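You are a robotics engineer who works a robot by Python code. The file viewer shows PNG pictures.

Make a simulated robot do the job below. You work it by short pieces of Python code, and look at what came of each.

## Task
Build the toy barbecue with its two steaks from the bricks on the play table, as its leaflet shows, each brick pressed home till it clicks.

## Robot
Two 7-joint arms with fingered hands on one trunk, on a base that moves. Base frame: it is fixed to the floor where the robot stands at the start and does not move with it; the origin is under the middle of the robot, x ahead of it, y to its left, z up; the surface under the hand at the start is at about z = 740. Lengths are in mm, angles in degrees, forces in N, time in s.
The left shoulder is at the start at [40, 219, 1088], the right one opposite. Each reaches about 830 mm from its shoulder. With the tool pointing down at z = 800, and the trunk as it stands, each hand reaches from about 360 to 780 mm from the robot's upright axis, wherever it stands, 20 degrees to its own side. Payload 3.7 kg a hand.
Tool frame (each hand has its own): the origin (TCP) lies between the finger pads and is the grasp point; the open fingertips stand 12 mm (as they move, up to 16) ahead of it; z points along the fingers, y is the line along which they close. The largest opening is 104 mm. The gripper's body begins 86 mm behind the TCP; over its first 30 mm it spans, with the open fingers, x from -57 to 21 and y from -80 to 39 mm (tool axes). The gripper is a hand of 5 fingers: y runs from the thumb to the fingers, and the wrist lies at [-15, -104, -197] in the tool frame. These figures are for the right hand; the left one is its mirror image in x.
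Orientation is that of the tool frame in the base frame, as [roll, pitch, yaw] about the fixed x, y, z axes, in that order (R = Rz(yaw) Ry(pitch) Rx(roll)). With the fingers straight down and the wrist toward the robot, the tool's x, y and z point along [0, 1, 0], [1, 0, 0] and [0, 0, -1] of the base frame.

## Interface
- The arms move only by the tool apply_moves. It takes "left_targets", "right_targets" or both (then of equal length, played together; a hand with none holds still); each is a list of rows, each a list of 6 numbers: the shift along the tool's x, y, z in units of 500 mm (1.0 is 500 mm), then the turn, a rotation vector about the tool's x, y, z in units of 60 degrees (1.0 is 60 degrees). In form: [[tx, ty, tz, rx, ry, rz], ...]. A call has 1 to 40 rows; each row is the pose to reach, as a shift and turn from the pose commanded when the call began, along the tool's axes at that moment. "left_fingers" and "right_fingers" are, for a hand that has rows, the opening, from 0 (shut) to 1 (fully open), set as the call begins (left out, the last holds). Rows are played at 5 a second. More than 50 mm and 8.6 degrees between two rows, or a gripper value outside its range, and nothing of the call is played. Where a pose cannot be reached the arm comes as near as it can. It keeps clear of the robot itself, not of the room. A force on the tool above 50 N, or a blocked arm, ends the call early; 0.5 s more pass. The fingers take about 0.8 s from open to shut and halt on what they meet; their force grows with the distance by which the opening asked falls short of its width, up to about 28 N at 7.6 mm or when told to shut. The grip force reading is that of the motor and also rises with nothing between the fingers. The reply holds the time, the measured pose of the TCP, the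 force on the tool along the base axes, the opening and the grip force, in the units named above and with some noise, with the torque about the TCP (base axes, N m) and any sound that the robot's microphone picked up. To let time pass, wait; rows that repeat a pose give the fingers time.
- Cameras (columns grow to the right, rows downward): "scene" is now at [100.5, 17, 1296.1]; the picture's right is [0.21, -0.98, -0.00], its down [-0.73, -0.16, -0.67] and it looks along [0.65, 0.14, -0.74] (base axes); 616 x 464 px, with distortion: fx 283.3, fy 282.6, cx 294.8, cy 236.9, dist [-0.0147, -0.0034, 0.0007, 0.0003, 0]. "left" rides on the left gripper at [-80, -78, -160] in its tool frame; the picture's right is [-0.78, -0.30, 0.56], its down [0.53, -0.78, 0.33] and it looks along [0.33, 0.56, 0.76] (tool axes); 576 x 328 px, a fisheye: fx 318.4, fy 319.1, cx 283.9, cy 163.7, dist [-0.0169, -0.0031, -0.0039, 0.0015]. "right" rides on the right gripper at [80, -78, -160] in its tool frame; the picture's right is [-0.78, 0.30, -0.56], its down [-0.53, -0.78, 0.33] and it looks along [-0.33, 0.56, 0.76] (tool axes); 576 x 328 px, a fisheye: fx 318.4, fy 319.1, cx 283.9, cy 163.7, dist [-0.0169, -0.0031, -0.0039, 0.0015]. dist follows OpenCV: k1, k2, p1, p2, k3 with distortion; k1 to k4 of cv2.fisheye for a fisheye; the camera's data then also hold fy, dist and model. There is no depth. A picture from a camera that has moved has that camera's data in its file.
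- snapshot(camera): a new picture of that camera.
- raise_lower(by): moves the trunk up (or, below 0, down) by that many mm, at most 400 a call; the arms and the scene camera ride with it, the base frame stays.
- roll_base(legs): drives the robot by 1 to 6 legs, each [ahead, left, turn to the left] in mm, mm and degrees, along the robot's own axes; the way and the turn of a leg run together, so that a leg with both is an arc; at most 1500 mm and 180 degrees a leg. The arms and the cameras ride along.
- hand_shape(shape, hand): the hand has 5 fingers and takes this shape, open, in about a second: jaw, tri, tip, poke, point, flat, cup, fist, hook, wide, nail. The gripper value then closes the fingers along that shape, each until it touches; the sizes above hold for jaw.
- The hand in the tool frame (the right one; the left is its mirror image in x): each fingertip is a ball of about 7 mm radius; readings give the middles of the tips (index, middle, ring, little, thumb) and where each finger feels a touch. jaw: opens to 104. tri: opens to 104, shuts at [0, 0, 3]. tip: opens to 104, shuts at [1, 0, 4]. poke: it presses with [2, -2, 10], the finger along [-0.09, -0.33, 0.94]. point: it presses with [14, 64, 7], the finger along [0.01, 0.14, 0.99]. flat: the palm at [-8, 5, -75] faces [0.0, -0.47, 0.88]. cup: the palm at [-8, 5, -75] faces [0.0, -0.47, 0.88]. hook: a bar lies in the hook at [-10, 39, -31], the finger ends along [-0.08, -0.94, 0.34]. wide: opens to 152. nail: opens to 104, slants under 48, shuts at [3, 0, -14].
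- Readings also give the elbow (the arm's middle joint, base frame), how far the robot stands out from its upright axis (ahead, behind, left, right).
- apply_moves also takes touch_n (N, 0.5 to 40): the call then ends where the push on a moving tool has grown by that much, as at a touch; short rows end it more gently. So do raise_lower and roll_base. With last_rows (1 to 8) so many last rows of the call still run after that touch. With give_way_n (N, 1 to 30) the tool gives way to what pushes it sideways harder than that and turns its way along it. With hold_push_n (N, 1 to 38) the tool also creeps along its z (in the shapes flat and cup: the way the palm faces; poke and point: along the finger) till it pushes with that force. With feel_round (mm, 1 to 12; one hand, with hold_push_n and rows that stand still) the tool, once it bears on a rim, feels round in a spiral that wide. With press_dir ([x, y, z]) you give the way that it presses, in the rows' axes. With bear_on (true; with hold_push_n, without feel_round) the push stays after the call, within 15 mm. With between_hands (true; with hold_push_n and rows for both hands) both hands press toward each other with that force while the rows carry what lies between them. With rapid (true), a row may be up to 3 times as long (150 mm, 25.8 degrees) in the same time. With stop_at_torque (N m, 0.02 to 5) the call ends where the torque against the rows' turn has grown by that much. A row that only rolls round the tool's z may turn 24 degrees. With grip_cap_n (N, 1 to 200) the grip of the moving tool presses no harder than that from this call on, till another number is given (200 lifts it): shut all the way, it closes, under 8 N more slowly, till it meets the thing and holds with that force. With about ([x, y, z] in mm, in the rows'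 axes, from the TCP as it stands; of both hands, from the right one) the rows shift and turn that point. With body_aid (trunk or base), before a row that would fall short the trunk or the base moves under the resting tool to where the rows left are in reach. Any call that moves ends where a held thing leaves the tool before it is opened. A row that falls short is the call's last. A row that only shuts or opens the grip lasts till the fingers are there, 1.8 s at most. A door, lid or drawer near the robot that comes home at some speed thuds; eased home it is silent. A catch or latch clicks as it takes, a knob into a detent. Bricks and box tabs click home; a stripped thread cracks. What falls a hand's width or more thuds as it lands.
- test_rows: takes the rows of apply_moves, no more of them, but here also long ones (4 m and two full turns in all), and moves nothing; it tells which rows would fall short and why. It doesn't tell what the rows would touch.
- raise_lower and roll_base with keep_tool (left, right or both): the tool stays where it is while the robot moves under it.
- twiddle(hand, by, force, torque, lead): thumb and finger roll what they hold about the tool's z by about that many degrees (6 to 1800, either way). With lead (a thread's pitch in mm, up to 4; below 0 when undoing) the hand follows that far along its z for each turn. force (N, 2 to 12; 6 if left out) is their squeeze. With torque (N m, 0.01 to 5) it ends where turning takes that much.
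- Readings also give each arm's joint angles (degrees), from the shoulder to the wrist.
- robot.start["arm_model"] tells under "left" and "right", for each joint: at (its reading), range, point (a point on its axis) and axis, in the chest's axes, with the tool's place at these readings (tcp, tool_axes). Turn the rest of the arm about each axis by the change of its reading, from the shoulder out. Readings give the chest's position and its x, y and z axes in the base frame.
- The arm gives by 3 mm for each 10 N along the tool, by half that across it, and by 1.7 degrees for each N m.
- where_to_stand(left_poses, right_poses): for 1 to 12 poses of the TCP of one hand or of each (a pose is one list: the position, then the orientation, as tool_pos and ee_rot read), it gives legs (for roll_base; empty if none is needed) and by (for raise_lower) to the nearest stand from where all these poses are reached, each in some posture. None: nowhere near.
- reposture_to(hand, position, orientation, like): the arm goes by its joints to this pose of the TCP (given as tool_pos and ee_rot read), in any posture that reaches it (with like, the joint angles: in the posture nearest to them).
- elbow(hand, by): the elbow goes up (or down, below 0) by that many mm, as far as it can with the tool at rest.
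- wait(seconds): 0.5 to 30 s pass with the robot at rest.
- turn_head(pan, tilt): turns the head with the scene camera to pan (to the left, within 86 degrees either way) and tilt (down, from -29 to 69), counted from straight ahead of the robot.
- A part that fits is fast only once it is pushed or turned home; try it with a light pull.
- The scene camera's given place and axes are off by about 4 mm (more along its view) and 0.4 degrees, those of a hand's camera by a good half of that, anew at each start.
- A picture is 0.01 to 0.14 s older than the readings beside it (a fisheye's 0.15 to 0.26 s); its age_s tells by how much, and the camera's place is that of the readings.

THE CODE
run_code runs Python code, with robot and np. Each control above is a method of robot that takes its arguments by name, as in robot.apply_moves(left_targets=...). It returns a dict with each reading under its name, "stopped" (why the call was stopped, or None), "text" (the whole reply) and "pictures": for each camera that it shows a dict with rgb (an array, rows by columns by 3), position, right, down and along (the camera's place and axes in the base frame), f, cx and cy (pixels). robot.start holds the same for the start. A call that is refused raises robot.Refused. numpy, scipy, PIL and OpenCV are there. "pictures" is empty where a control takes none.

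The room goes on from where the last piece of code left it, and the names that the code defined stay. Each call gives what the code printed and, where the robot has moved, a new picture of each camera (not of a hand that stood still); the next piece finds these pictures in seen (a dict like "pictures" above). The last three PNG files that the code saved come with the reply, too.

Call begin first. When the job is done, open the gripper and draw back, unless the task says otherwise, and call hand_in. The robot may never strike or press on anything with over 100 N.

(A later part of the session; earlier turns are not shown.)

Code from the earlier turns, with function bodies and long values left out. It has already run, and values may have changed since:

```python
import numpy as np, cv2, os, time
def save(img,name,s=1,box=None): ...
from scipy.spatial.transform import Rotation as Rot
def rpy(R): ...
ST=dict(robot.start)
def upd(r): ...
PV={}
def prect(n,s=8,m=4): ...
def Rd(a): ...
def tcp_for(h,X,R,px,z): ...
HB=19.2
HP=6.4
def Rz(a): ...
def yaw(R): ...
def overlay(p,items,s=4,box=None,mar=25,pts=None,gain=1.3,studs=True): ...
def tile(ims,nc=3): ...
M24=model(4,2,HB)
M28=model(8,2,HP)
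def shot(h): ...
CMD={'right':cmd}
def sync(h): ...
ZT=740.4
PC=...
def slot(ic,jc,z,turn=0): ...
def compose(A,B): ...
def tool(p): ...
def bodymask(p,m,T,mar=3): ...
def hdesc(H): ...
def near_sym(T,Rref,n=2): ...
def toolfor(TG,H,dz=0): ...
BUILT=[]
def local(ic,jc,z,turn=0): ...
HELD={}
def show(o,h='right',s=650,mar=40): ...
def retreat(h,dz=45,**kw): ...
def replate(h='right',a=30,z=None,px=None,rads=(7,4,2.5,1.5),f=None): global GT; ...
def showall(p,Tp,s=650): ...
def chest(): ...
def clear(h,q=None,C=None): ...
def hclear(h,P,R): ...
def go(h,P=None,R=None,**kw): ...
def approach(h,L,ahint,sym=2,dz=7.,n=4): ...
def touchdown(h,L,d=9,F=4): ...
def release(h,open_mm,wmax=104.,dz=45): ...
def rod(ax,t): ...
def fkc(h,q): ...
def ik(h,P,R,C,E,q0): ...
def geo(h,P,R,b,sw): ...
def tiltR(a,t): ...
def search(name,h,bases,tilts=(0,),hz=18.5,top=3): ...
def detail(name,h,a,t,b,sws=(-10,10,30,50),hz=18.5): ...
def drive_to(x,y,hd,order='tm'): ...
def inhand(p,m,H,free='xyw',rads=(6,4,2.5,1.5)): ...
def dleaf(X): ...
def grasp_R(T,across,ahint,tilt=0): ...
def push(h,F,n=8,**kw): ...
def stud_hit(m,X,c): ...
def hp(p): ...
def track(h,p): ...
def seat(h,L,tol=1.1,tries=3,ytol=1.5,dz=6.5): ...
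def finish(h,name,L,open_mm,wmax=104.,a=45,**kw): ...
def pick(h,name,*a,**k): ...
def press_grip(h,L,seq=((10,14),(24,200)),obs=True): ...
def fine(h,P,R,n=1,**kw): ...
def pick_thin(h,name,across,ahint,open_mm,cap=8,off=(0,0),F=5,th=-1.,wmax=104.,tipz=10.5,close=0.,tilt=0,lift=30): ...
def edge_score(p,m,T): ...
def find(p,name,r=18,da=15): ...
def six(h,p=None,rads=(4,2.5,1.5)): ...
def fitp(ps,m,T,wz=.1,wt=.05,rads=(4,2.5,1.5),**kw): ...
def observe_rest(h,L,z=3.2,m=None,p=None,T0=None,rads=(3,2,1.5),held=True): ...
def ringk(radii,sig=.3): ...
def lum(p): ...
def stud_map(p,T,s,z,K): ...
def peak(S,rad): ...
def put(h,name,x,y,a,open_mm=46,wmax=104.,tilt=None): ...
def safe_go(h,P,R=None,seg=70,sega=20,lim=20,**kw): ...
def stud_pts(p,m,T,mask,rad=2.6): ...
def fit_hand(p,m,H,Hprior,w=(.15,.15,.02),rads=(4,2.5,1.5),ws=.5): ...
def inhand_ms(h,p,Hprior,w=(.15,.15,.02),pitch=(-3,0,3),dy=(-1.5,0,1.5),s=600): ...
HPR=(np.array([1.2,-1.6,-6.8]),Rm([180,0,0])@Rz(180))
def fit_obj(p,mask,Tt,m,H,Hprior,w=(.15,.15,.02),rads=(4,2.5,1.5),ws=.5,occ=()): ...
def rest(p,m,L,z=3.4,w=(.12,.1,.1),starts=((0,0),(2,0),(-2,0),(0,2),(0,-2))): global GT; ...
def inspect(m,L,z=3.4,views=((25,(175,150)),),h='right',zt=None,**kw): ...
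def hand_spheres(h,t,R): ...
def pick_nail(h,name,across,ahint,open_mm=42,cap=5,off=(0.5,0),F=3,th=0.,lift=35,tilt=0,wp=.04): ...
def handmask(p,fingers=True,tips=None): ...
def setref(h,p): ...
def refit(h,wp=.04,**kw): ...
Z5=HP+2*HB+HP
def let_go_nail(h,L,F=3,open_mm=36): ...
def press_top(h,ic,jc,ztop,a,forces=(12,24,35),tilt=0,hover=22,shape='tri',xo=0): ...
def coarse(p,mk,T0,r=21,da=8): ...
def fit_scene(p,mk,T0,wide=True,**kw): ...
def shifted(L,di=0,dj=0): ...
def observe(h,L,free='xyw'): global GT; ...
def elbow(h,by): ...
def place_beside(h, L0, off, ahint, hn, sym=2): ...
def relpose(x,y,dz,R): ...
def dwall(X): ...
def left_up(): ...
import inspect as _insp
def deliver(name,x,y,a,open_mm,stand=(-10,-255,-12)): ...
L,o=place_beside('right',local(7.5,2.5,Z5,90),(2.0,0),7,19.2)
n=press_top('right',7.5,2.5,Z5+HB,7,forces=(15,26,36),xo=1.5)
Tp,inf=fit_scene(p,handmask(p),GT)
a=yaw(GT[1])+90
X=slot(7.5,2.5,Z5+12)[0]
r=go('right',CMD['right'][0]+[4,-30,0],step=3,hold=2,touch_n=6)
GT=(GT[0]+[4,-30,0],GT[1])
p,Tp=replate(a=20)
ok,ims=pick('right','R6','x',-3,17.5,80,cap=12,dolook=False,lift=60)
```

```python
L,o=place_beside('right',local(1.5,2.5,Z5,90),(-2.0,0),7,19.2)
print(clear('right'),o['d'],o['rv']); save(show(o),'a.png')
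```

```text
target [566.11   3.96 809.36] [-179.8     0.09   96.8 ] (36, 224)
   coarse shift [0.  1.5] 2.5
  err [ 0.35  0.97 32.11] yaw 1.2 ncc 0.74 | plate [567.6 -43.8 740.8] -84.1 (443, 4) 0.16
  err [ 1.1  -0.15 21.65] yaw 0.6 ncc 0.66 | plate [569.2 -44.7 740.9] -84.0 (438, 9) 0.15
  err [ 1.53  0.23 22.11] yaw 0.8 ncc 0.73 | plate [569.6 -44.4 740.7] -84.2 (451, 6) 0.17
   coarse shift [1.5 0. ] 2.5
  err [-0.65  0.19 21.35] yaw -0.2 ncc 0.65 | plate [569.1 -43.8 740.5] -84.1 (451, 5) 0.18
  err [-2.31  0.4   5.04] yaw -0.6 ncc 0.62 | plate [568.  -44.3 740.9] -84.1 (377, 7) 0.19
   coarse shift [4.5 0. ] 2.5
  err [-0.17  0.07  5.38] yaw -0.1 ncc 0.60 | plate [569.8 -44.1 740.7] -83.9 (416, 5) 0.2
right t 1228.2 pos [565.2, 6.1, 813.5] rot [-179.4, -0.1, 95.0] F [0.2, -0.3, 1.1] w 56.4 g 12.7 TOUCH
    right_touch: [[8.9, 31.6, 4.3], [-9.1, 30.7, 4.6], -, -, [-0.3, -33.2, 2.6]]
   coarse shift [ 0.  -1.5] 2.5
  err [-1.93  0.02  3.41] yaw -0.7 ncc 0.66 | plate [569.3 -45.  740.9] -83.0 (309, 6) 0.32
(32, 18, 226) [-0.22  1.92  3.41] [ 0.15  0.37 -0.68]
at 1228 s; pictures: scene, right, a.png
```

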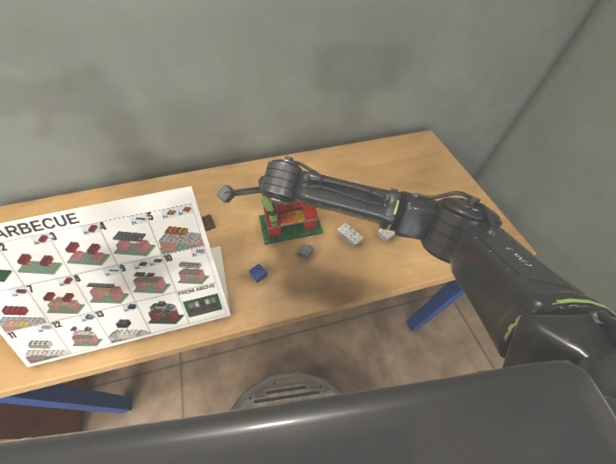

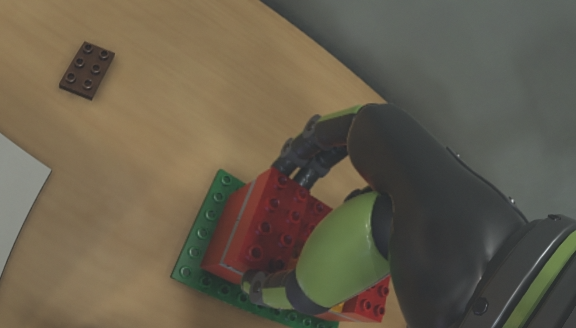

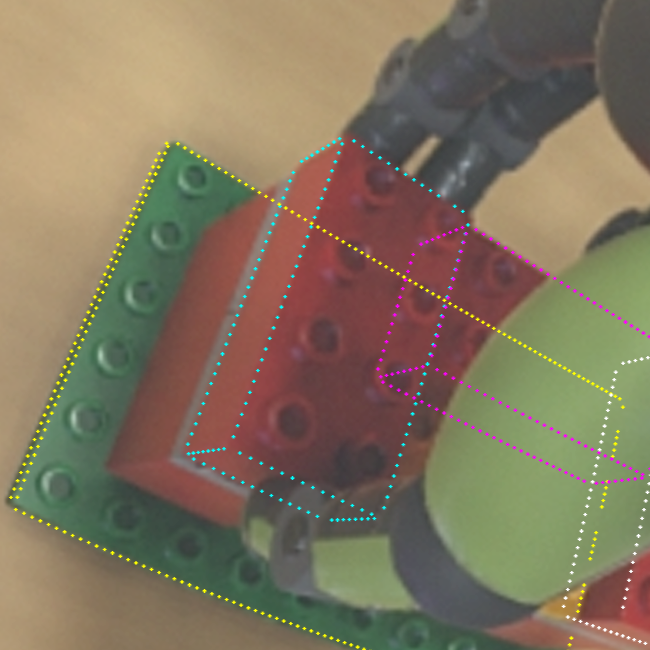

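```python
GT=(GT[0],Rz(-84.1))
for k in range(3):
    m,H=HELD['right']; p=shot('right'); Tb=compose(tool(p),H); mk=handmask(p)|bodymask(p,m,Tb)
    Tp,inf2=fit_scene(p,mk,GT,wide=False); TG=compose(Tp,L); print(Tp[1].T@(Tb[0]-TG[0]),yaw(Tb[1]@TG[1].T),Tp[0],yaw(Tp[1]),inf2)
save(p['rgb'],'a.png',5,box=(190,150,350,310))
```

```text
[-1.83  0.1   3.4 ] 0.38458458308118576 [568.32 -45.06 740.88] -84.04646455722731 {'n': (371, 8), 'med': (0.22, [-0.1, -0.0])}
[-1.82  0.12  3.36] 0.37525146441124757 [568.31 -45.05 740.91] -84.03713159634131 {'n': (368, 8), 'med': (0.2, [-0.1, 0.0])}
[-1.83  0.1   3.41] 0.38232620363118364 [568.32 -45.06 740.86] -84.04420621595231 {'n': (368, 8), 'med': (0.21, [-0.1, -0.1])}
at 1228 s; pictures: a.png
```

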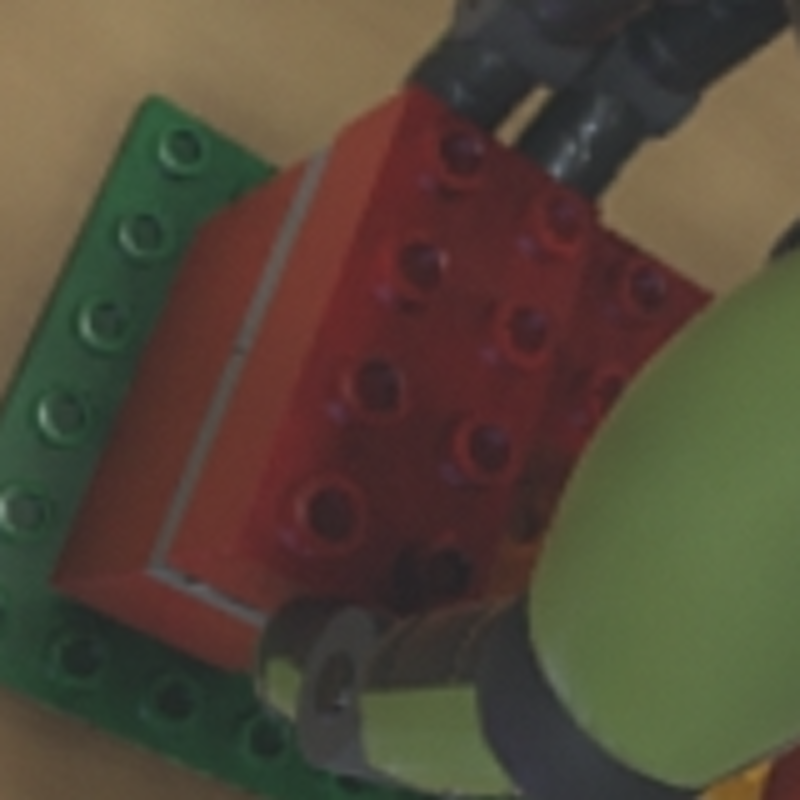

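```python
def obs2(h,L):
    global GT
    m,H=HELD[h]; p=shot(h); H,cc=track(h,p); HELD[h]=(m,H); Tb=compose(tool(p),H); mk=handmask(p)|bodymask(p,m,Tb)
    Tp,inf2=fit_scene(p,mk,GT,wide=False); GT=(np.r_[Tp[0][:2],ZT],Tp[1]); TG=compose(Tp,L); d=Tb[0]-TG[0]; rv=Rot.from_matrix(Tb[1]@TG[1].T).as_rotvec(degrees=True)
    print('  err',Tp[1].T@d,'yaw %.1f'%rv[2],'ncc %.2f'%cc,'| plate',Tp[0].round(1),round(yaw(Tp[1]),1),inf2['n'],inf2['med'][0])
    return dict(p=p,Tb=Tb,Tp=Tp,d=d,rv=rv,TG=TG)
go('right',CMD['right'][0]+[0,0,2],step=2,q=True); o=obs2('right',L)
e=o['d']*[1,1,0]; go('right',CMD['right'][0]-e,step=1,hold=2,q=True); o=obs2('right',L)
r=go('right',CMD['right'][0]-[0,0,6],step=1,touch_n=3,q=True); o=obs2('right',L); save(show(o),'a.png')
```

```text
err [-1.94  0.04  4.28] yaw 0.4 ncc 0.66 | plate [569.5 -45.4 741.1] -84.2 (367, 8) 0.18
  err [ 0.16 -0.65  5.45] yaw -0.2 ncc 0.71 | plate [570.3 -43.9 740.8] -84.1 (401, 8) 0.2
right t 1231.4 pos [565.2, 3.5, 813.1] rot [-179.3, 0.1, 94.8] F [0.9, -0.4, 1.6] w 57.0 g 12.1 TOUCH
    right_touch: [[8.7, 31.6, 4.3], [-9.4, 29.9, 4.0], -, -, [1.2, -32.9, 2.8]]
  err [-0.61  0.06  3.76] yaw -0.7 ncc 0.63 | plate [568.8 -45.2 740.7] -84.0 (410, 7) 0.21
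at 1231 s; pictures: scene, a.png
```

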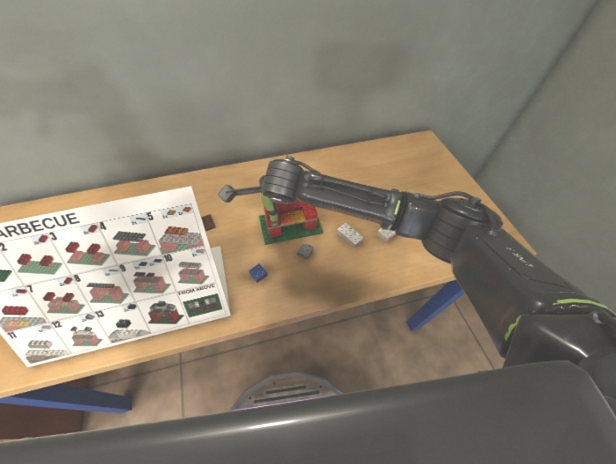

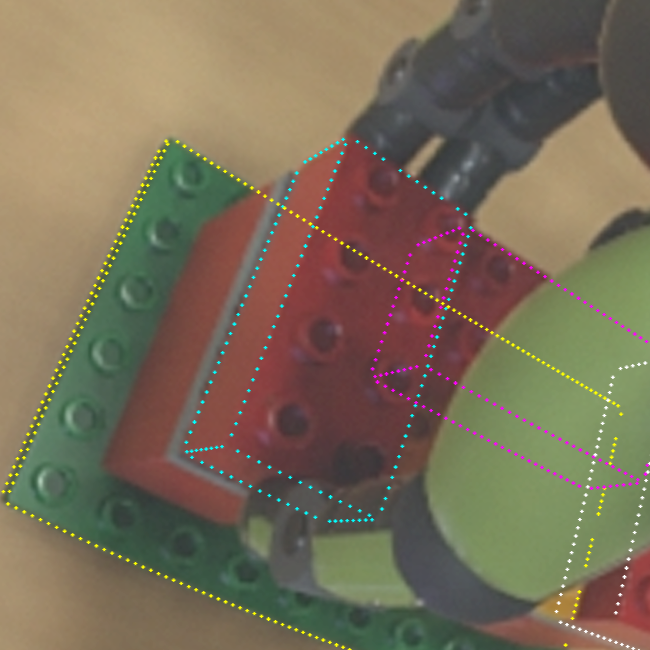

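```python
ck=press_grip('right',L,obs=False); print(ck); o=obs2('right',L)
release('right',78,dz=35)
o,ims=inspect(M24,L,z=0 if ck else 2,views=((20,(175,150)),)); save(ims[0],'a.png')
```

```text
push 10 z [565.5, 3.8, 811.9] 811.0 F [1.1, -0.3, 7.8] T [0.01, -0.09, 0.05]  right_touch: [[7.8, 30.5, 4.2], [-8.9, 31.3, 4.2], -, -, [-1.3, -32.8, 3.2]]
 push 24 z [566.6, 5.0, 807.0] 805.8 F [-3.3, -2.8, 24.1] T [0.01, 0.09, -0.05]  right_touch: [[8.0, 30.1, 3.7], [-9.4, 29.7, 3.4], -, -, [-0.5, -35.0, 2.9]] | heard: click
True
  err [ 1.13  1.61 -3.54] yaw 0.9 ncc 0.64 | plate [569.  -44.4 740.4] -84.2 (361, 8) 0.2
 push 2 z [565.8, 3.5, 807.9] 808.8 F [-0.2, -0.2, 2.7] T [0.05, -0.12, 0.04]  right_touch: [[7.5, 29.7, 4.3], [-9.5, 29.7, 4.0], -, -, [-1.3, -34.3, 2.7]]
   coarse shift [-1.5  0. ] 2.5
  rest [-0.19  0.43 -0.16] rot [-0.24 -0.26 -0.29] {'n': 108, 'med': 0.07, 'studs': 8, 'se': 0.12} | plate [567.48 -46.8  740.7 ] -84.11 (0.21, [-0.4, 0.5])
at 1242 s; pictures: scene, right, a.png
```

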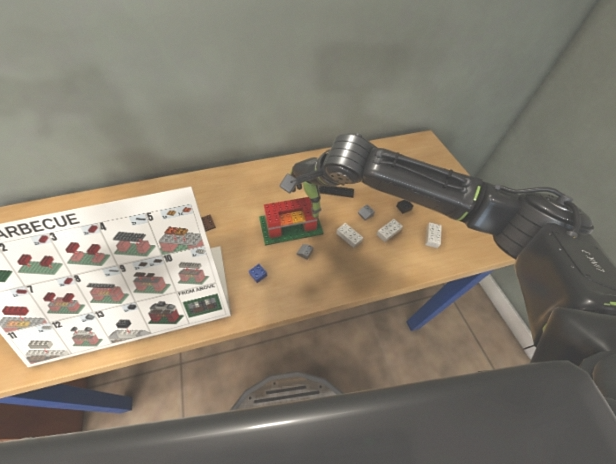

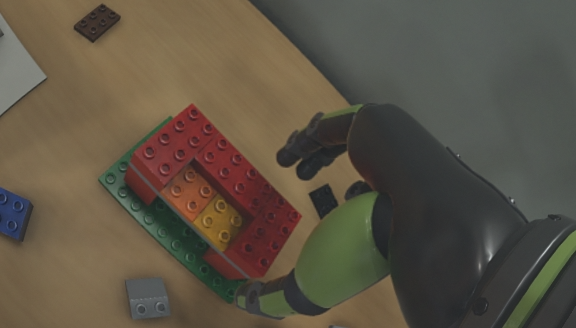

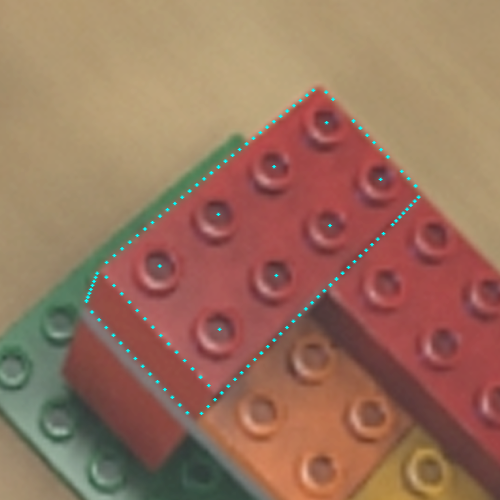

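```python
BUILT.append(('R6',M24,L)); GT=(np.r_[o['Tp'][0][:2],ZT],o['Tp'][1])
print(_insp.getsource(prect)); print(type(PV), list(PV.keys()) if isinstance(PV,dict) else len(PV))
ims={n:prect(n) for n in range(8,16) if n in PV}
print({n:i.shape for n,i in ims.items()})
def row(ns): 
    h=min(ims[n].shape[0] for n in ns); return np.hstack([ims[n][:h] for n in ns])
save(row([8,9,10]),'a.png'); save(row([11,12,13]),'b.png'); save(row([n for n in (14,15) if n in ims]),'c.png')
```

```text
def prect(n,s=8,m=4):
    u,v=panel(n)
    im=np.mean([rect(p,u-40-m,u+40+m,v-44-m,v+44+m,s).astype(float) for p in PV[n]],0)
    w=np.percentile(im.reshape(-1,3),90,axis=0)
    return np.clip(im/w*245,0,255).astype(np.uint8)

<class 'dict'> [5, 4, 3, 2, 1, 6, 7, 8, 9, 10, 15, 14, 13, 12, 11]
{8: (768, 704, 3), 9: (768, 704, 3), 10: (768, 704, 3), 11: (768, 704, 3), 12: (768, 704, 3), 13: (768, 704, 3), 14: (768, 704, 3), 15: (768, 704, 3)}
at 1242 s; pictures: c.png
```

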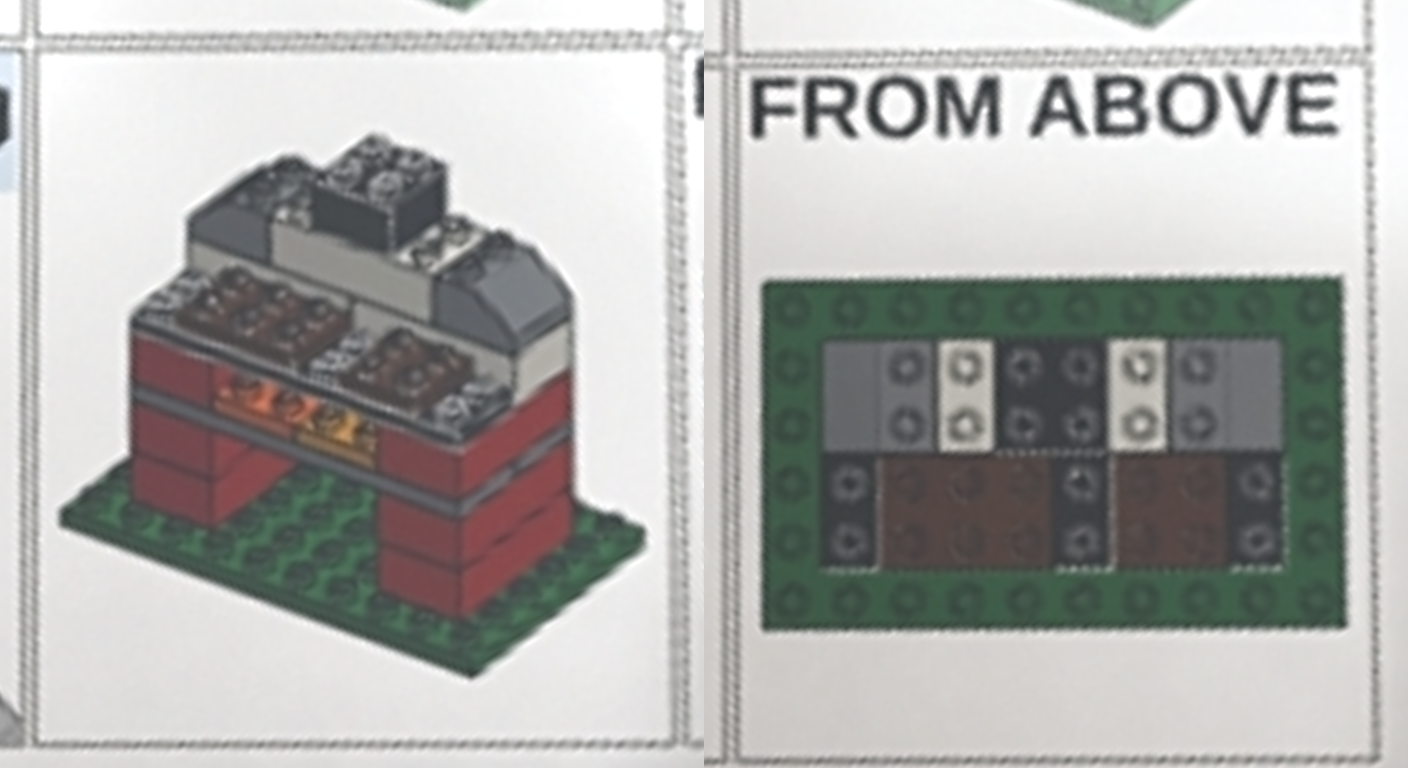

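```python
go('right',CMD['right'][0]+[0,-40,20],q=True)
drive_to(95,15,0)
upd(robot.hand_shape(shape='nail',hand='right')); sync('right')
R=Rd(-10); safe_go('right',tcp_for('right',PC['blackP'][1][0],R,(195,150),830),R,f=42/104)
p=shot('right'); im=find(p,'blackP',r=15,da=9); save(im,'a.png')
print(HPR if 'HPR' in globals() else None)
```

```text
drive clearance leaflet [280 184] wall [388 177]
base [95.7, 16.2, 0.0] t 1244.4 None 
safe_go 217 wall 215 [50, 51, -66, 107, 31, -72, 66]
find blackP [ 678.86 -184.21  740.4 ] 72.2 0.49 213 0.07
(array([ 1.2, -1.6, -6.8]), array([[-1., -0.,  0.],
       [-0.,  1., -0.],
       [ 0., -0., -1.]]))
at 1248 s; pictures: scene, right, left, a.png
```

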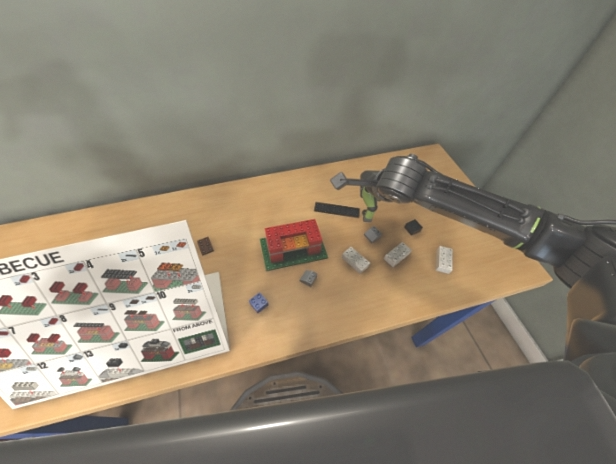

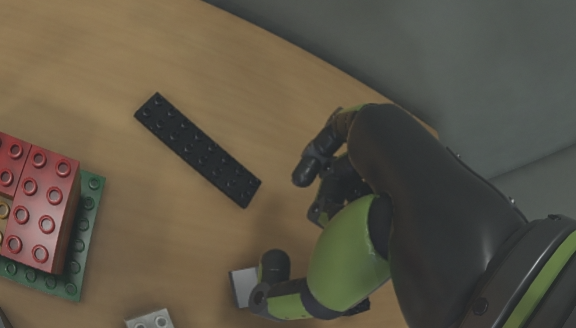

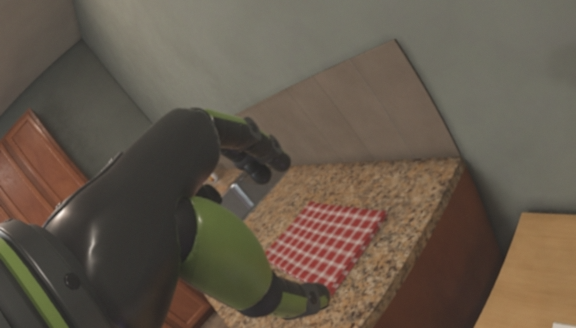

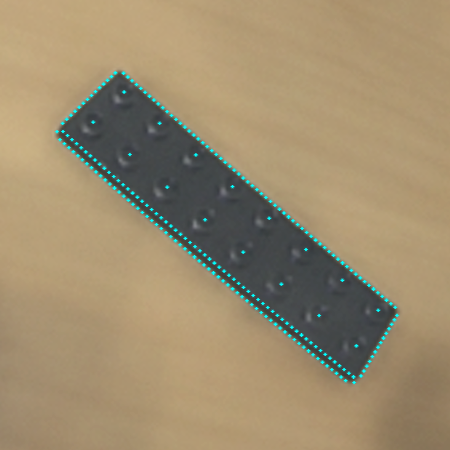

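```python
ok,ims=pick_nail('right','blackP','y',-18)
print(ok)
if ok:
    go('right',f=0,grip_cap_n=7,hold=2); ims.append(refit('right')); print(hdesc(HELD['right'][1]))
save(tile([cv2.resize(i,(400,400)) for i in ims]),'a.png')
```

```text
grasp [ 678.55 -185.17  733.8 ] -17.8 (259, 143)
safe_go 245 wall 145 [52, 34, -68, 84, 24, -70, 71]
  seen blackP [0.09 1.04 0.  ] 0.2 167 285 0.14
  seen blackP [ 0.89 -1.92  0.  ] -0.2 165 283 0.12
right t 1255.3 pos [677.6, -185.6, 733.7] rot [-179.9, 0.0, 72.3] F [0.0, -0.1, 1.4] w 42.5 g 0.0 TOUCH
    right_touch: [[4.5, 25.4, -5.6], -, -, -, -]
  seen blackP [-0.47 -1.28  0.  ] -0.3 173 282 0.11
 push 3 z [677.8, -185.8, 732.1] 732.8 F [-0.9, 0.1, 2.5] T [-0.03, -0.09, 0.01]  right_touch: [[4.5, 23.7, -7.2], -, -, -, -]
 push 3 z [678.0, -185.9, 733.3] 732.7 F [0.4, 0.8, 2.5] T [0.01, 0.0, 0.01]  right_touch: [[0.8, 14.7, -9.6], -, -, -, [-0.3, -15.5, -9.9]]
27.3 5.1
right t 1261.7 pos [678.6, -185.6, 768.7] rot [-179.8, 0.0, 72.3] F [1.1, -0.2, 0.0] w 27.0 g 5.1 
    right_touch: [[-0.4, 15.0, -10.3], -, -, -, [-0.6, -16.8, -9.8]]
  126.9 [ 0.71 -1.22 -7.12] tilt in tool [ 0.07 -4.15 -0.32] {'n': 141, 'med': 0.09, 'studs': 7, 'se': 0.15}
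  126.8 [ 0.71 -1.22 -7.12] tilt in tool [ 0.08 -4.15 -0.31] {'n': 141, 'med': 0.1, 'studs': 7, 'se': 0.15}
True
right t 1262.4 pos [678.4, -185.6, 768.4] rot [-179.8, 0.0, 72.3] F [-0.1, 0.2, -0.4] w 26.4 g 6.9 
    right_touch: [[0.2, 14.9, -10.0], -, -, -, [0.6, -17.3, -9.0]]
  125.3 [ 0.74 -1.7  -7.2 ] tilt in tool [-0.27 -1.01  0.39] {'n': 138, 'med': 0.1, 'studs': 7, 'se': 0.27}
('H', array([ 0.74, -1.7 , -7.2 ]), array([-0.28,  5.29, -0.23]))
at 1262 s; pictures: scene, right, a.png
```

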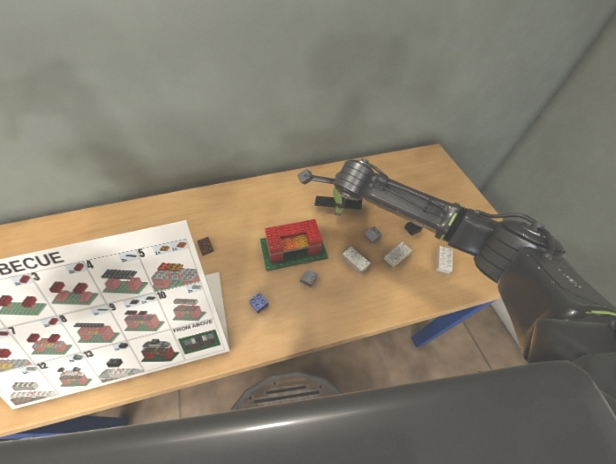

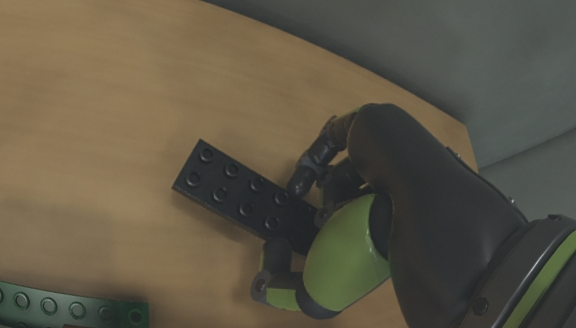

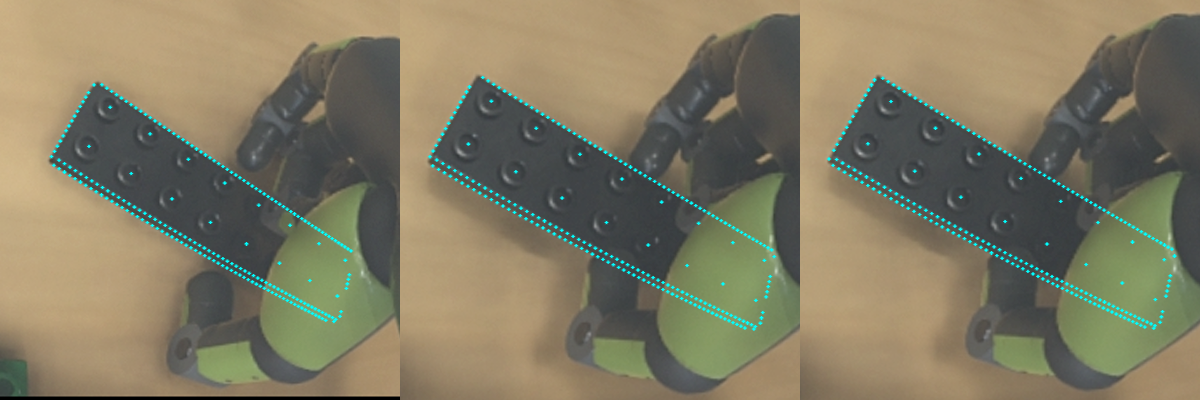

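```python
L=local(4.5,1.5,Z5+HB)
go('right',CMD['right'][0]+[0,0,70],step=10,q=True)
m,H=HELD['right']; Ls=near_sym(L,GT[1].T@Rd(6)@H[1],2); P,R=toolfor(compose(GT,Ls),H); print(P,rpy(R),hclear('right',P,R))
go('right',P+[0,0,35],R,step=15,astep=3,hold=3,q=True); im0=refit('right'); setref('right',shot('right')); print(hdesc(HELD['right'][1]))
L,o=approach('right',L,6,dz=7.5)
save(tile([cv2.resize(im0,(650,650)),show(o)],2),'a.png')
```

```text
[553.23 -48.34 803.55] [-179.74   -5.29   96.09] (100, 243)
  109.5 [ 0.53 -1.64 -7.09] tilt in tool [-0.08 -2.05  0.18] {'n': 136, 'med': 0.16, 'studs': 7, 'se': 0.62}
('H', array([ 0.53, -1.64, -7.09]), array([-0.37,  7.33, -0.42]))
target [553.12 -47.88 803.69] [-179.68   -7.33   96.27] (106, 243)
  err [ 1.65  0.79 15.51] yaw 0.7 ncc 0.95 | plate [568.1 -45.3 740.9] -84.3 (423, 11) 0.23
   coarse shift [-3.  -1.5] -2.0
  err [0.83 0.59 7.38] yaw 0.3 ncc 0.95 | plate [566.6 -44.8 740.6] -84.3 (409, 5) 0.26
   coarse shift [ 0.  -1.5] -2.0
  err [-0.26 -0.17  8.63] yaw 0.4 ncc 0.95 | plate [567.  -44.8 741.2] -84.5 (411, 6) 0.26
at 1271 s; pictures: scene, right, a.png
```

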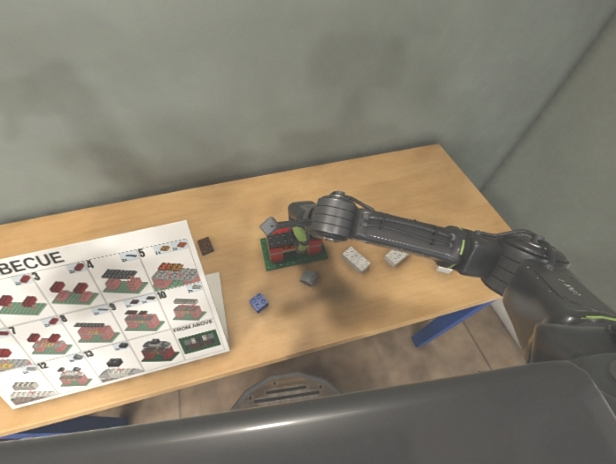

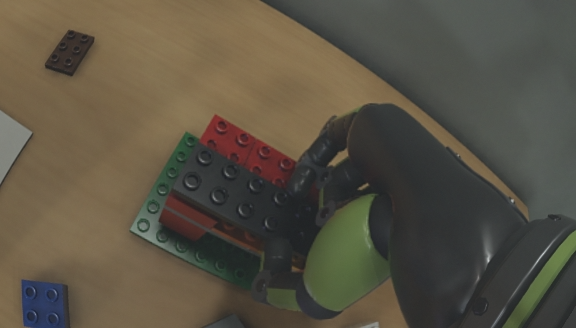

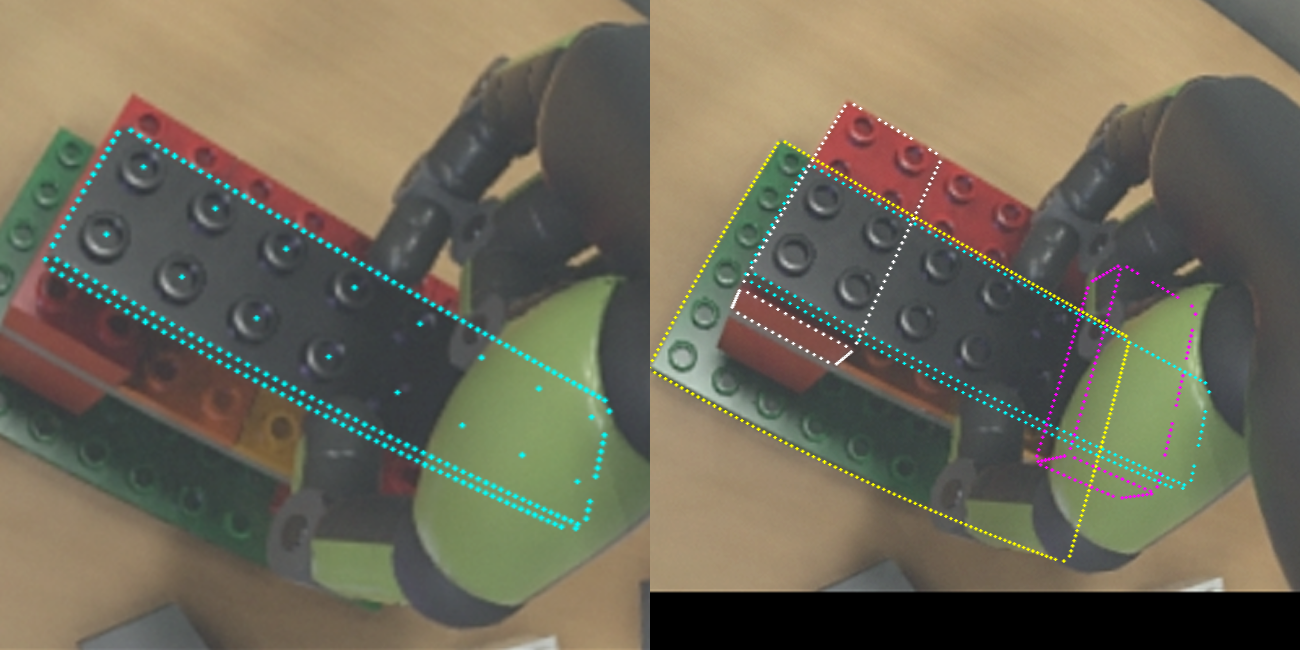

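```python
o=touchdown('right',L,d=10,F=2.5)
p=shot('right'); o2=rest(p,M28,L,3.4)
save(tile([show(o),overlay(p,[(M28,o2['Tb'])],s=650,mar=10)],2),'a.png')
```

```text
right t 1273.1 pos [553.1, -47.2, 807.7] rot [-179.5, -7.3, 95.5] F [-0.8, 0.8, -1.2] w 26.5 g 6.8 TOUCH
    right_touch: [[-1.0, 15.5, -9.2], -, -, -, [-0.7, -17.5, -8.5]]
   coarse shift [-1.5 -1.5] -2.0
  err [-0.27  0.01  3.86] yaw 0.1 ncc 0.95 | plate [566.3 -45.2 741.1] -84.3 (388, 5) 0.25
   coarse shift [-1.5 -1.5] -2.0
  rest [-0.39  0.35  3.67] rot [0.54 0.07 0.23] {'n': 111, 'med': 0.27, 'studs': 7, 'se': 0.21} | plate [566.29 -45.26 741.12] -84.34 (0.25, [1.2, -0.7])
at 1273 s; pictures: scene, right, a.png
```

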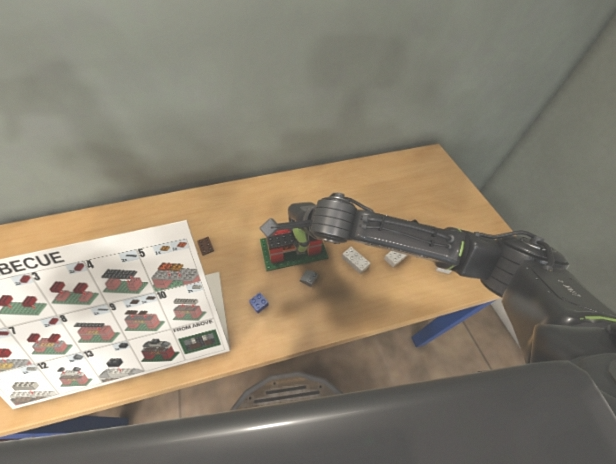

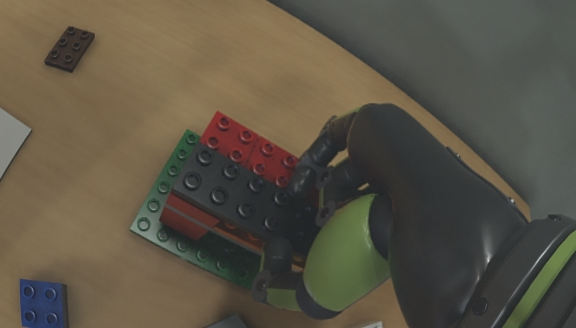

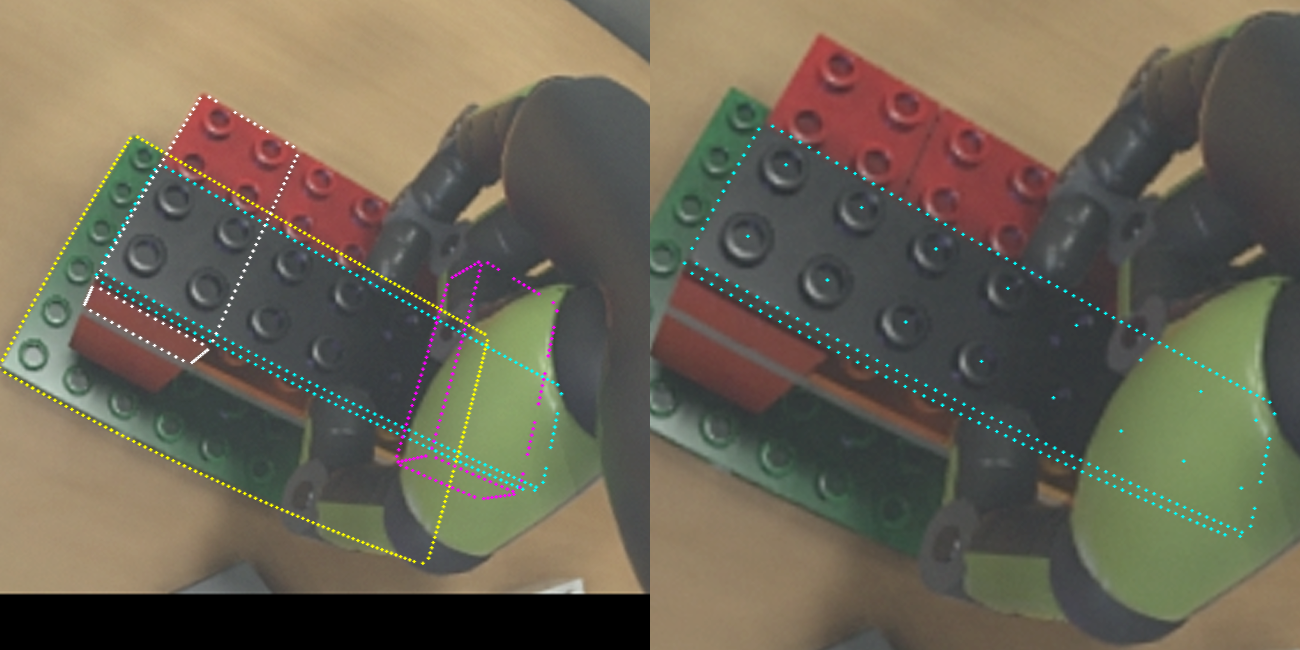

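```python
o=let_go_nail('right',L)
o,ims=inspect(M28,L,z=3.4,views=((15,(175,150)),(60,(165,150)))); save(tile(ims,2),'a.png')
```

```text
push 3 z [553.1, -47.2, 807.4] 808.1 F [-0.6, 1.0, 3.8] T [0.0, 0.01, 0.01]  right_touch: [[-1.0, 14.9, -8.5], -, -, -, [-0.9, -17.6, -9.0]]
   coarse shift [-1.5 -1.5] -2.0
  err [-0.16  0.15  3.57] yaw 0.2 ncc 0.93 | plate [565.8 -45.8 741.3] -84.4 (380, 4) 0.23
 push 1.5 z [553.1, -47.3, 807.4] 808.1 F [0.5, 0.3, 1.7] T [0.0, 0.02, -0.03]  right_touch: [[-1.2, 14.1, -8.2], -, -, -, [-1.2, -16.3, -8.1]]
  rest [-0.7   0.4   3.14] rot [ 0.62 -0.48 -0.21] {'n': 235, 'med': 0.19, 'studs': 14, 'se': 0.46} | plate [565.71 -46.43 740.36] -84.15 (0.19, [0.2, -1.3])
  rest [ 0.1  -0.24  3.8 ] rot [0.54 0.45 0.2 ] {'n': 224, 'med': 0.38, 'studs': 16, 'se': 1.26} | plate [567.26 -46.95 741.06] -84.21 (0.25, [0.6, -0.7])
at 1283 s; pictures: scene, right, a.png
```

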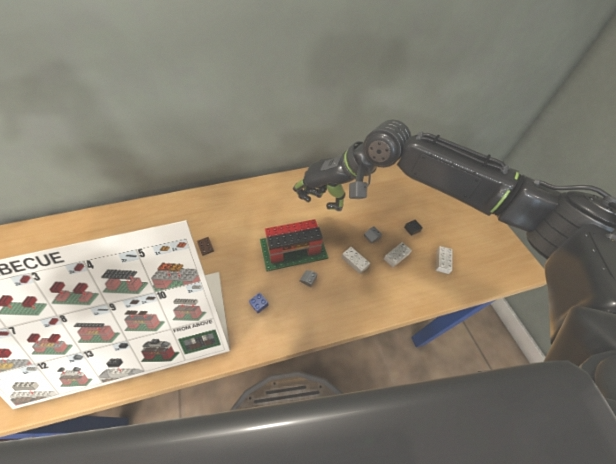

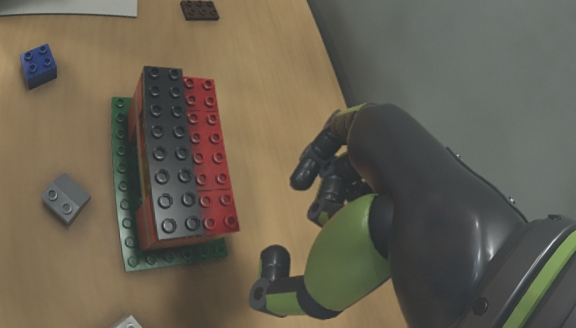

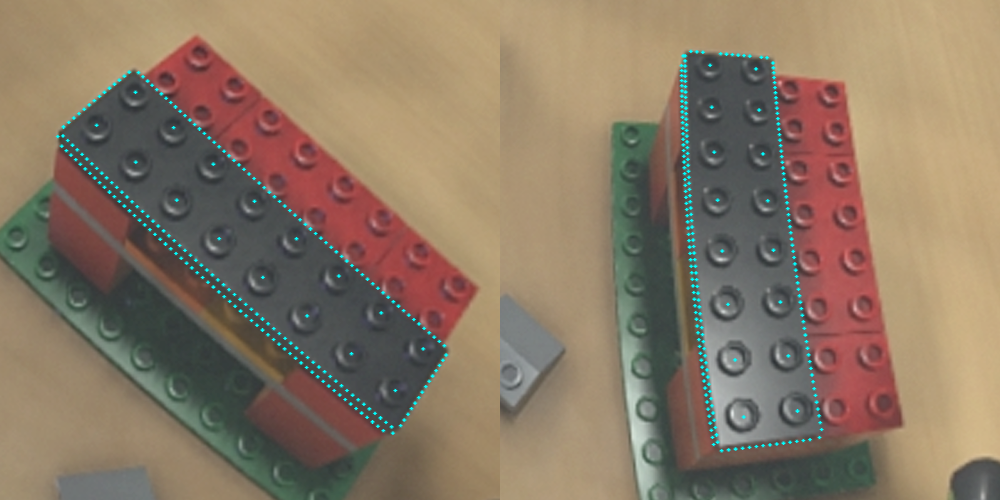

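```python
n=press_top('right',4.5,1.5,Z5+HB+HP,10,forces=(14,25,35),xo=1.5); print('clicks',n)
p=shot('right'); o=rest(p,M28,L,0 if n else 3); save(overlay(p,[(M28,o['Tb'])],s=600,mar=10),'a.png')
```

```text
right t 1295.2 pos [550.9, -50.2, 833.5] rot [-179.6, -0.2, 100.0] F [0.3, 0.6, 0.4] w 0.0 g 27.6 TOUCH
  touch at [0.21 1.85 3.29]
 push 14 z [551.3, -50.6, 830.1] 830.4 F [-0.7, -2.4, 13.0] T [0.05, 0.05, 0.03]  
 push 25 z [552.3, -51.5, 826.8] 825.8 F [-2.6, -3.9, 23.7] T [-0.02, 0.08, -0.03]  heard: click
 push 3 z [551.5, -50.8, 827.8] 827.2 F [0.7, -1.7, 2.5] T [0.01, -0.05, 0.02]  
clicks 1
  rest [-1.42  0.31 -0.13] rot [ 0.26 -0.27  0.01] {'n': 137, 'med': 0.15, 'studs': 8, 'se': 1.53} | plate [564.06 -45.74 740.7 ] -84.59 (0.25, [0.3, 0.1])
at 1302 s; pictures: scene, right, a.png
```

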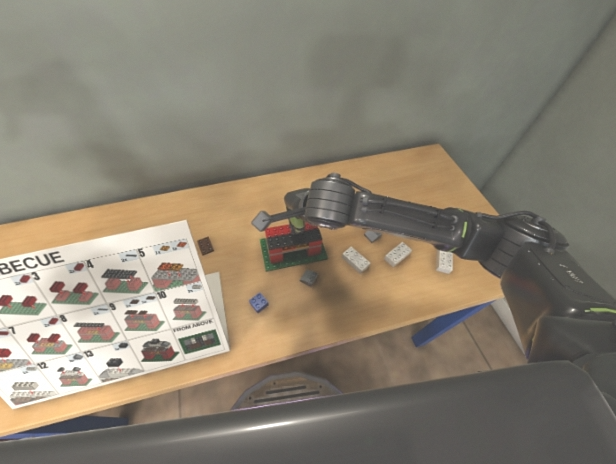

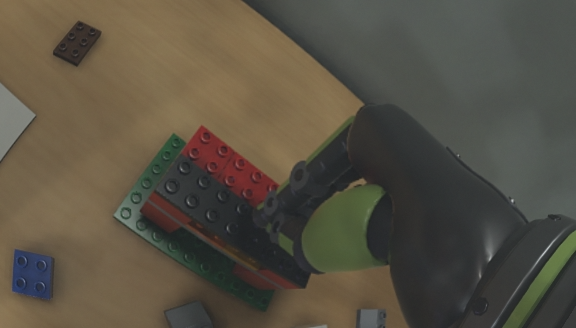

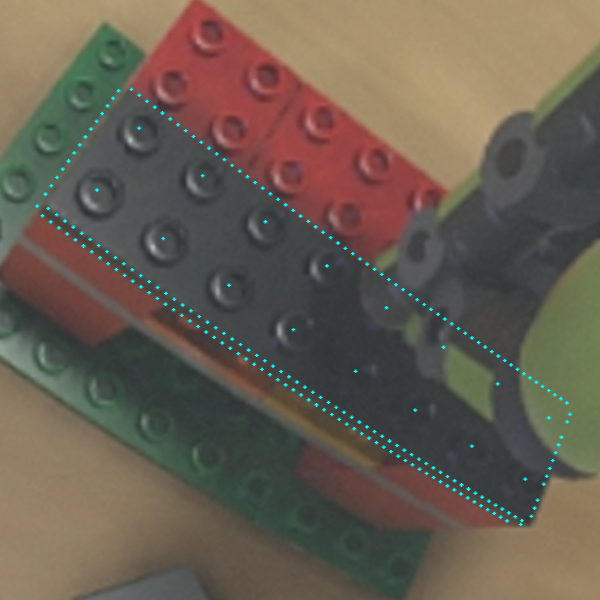

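```python
BUILT.append(('blackP',M28,L))
n1=press_top('right',1.5,1.5,Z5+HB+HP,10,forces=(24,),xo=1.5)
n2=press_top('right',7.5,1.5,Z5+HB+HP,10,forces=(24,),xo=1.5); print(n1,n2)
go('right',CMD['right'][0]+[0,0,12],q=True); go('right',f=.5,hold=3,q=True)
p,Tp=replate(a=10); save(showall(p,Tp),'a.png')
```

```text
right t 1310.1 pos [544.5, 1.1, 829.4] rot [179.9, -0.1, 99.9] F [-0.3, 0.4, 0.6] w 0.0 g 27.7 TOUCH
  touch at [ 0.63  3.02 -0.41]
 push 24 z [545.5, 0.9, 826.8] 826.8 F [-4.4, -3.3, 24.2] T [0.01, -0.08, -0.02]  right_touch: [-, -, -, -, [-0.4, 5.2, -2.7]]
 push 3 z [545.5, 1.4, 828.1] 827.1 F [1.1, -0.4, 2.7] T [0.01, -0.02, 0.0]  
right t 1320.3 pos [553.2, -98.2, 828.1] rot [-179.6, 0.0, 100.0] F [0.3, -0.7, 0.7] w 0.0 g 15.4 TOUCH
  touch at [ 0.35 -0.11 -2.28]
 push 24 z [553.7, -97.4, 828.0] 827.3 F [-6.1, -5.1, 23.9] T [-0.02, -0.06, 0.02]  right_touch: [-, -, -, -, [-1.0, 2.9, -0.9]]
 push 3 z [553.7, -97.5, 829.4] 827.6 F [0.3, -0.8, 2.3] T [0.0, -0.02, 0.0]  
0 0
plate [562.49 -44.77 740.21] -85.35 {'n': (839, 23), 'med': (0.2, [0.2, 0.5])} shift [-1.57  0.97]
at 1329 s; pictures: scene, right, a.png
```

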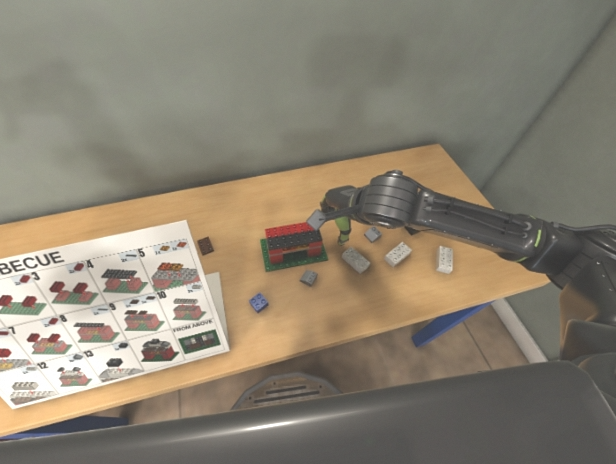

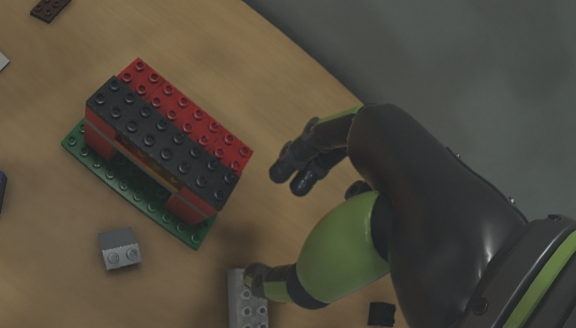

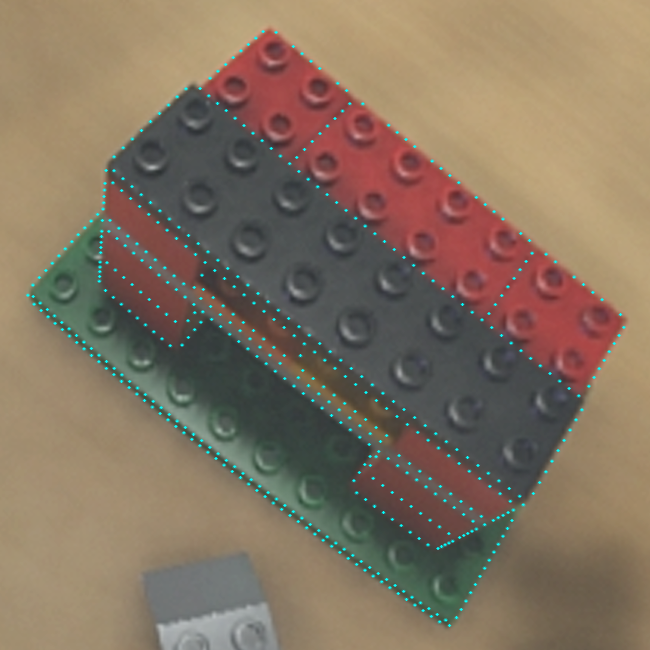

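```python
for b in [(150,40,20,1180),(150,20,25,1180),(120,20,15,1180)]:
    detail('Br3','right',109,0,b,sws=(10,30,50),hz=-6)
for a in (19,109): print(a,[hclear('right',PC['Br3'][1][0]+[0,0,z],Rd(a)) for z in(-6,40,100)])
print(chest()[0], ST['right_elbow'], ST['stands out'])
```

```text
Br3 right 109 0 (150, 40, 20, 1180) hand (61, 140)
  sw 10 arm 139 d 521 E [ 563. -153. 1073.] [  70.   22. -107.   71.  116.  -36.  -60.] 0.0
  sw 30 arm 136 d 521 E [ 574. -124. 1119.] [  81.   17. -127.   71.  145.  -27.  -75.] 0.0
  sw 50 arm 128 d 521 E [ 573.  -83. 1156.] [  85.   14. -136.   71.  162.  -24.  -87.] 0.9
Br3 right 109 0 (150, 20, 25, 1180) hand (61, 140)
  sw 10 arm 142 d 514 E [ 579. -158. 1074.] [  70.   26. -106.   73.  112.  -34.  -56.] 0.0
  sw 30 arm 139 d 514 E [ 590. -127. 1121.] [  81.   21. -127.   73.  142.  -24.  -71.] 0.0
  sw 50 arm 133 d 514 E [ 588.  -85. 1160.] [  85.   18. -136.   73.  162.  -21.  -85.] 0.8
Br3 right 109 0 (120, 20, 15, 1180) hand (61, 140)
  sw 10 arm 125 d 571 E [ 509. -129. 1067.] [  70.    8. -107.   50.  127.  -44.  -74.] 0.0
  sw 30 arm 121 d 571 E [ 515. -110. 1100.] [  77.    4. -126.   50.  153.  -38.  -84.] 0.0
  sw 50 arm 113 d 571 E [ 513.  -82. 1126.] [  83.   -1. -145.   50.    3.   36.   82.] 0.0
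19 [(12, 162), (-9, 162), (-7, 162)]
109 [(61, 140), (83, 140), (65, 140)]
[  96.2   18.6 1169.9] [308.0, -428.5, 1032.4] [504.0, 340.0, 691.0, 519.0]
at 1329 s; pictures: none, as the robot has not moved
```

```python
safe_go('right',[570,-170,900],Rd(40))
drive_to(150,25,22); upd(robot.turn_head(pan=-5,tilt=55))
upd(robot.hand_shape(shape='nail',hand='right')); sync('right'); print(CMD['right'][0],yaw(CMD['right'][1])-90,ST['right_elbow'])
safe_go('right',[640,90,890],Rd(100),f=42/104)
safe_go('right',[630,165,830],Rd(109)); print(ST['right_elbow'])
p=shot('right'); save(find(p,'Br3',r=9,da=10),'a.png')
```

```text
safe_go 227 wall 236 [58, 58, -64, 112, 68, -58, 11]
drive clearance leaflet [279 132] wall [389 125]
base [148.8, 22.7, 21.8] t 1334.0 None 
[660.84  28.86 902.18] 61.96523132017509 [516.3, -341.2, 1082.8]
safe_go 140 wall 134 [61, 44, -65, 96, 91, -65, -36]
safe_go 95 wall 116 [60, 29, -70, 79, 90, -63, -47]
[551.8, -194.7, 1039.0]
find Br3 [606.87 180.59 740.4 ] 19.4 0.36 126 0.2
at 1340 s; pictures: scene, right, left, a.png
```

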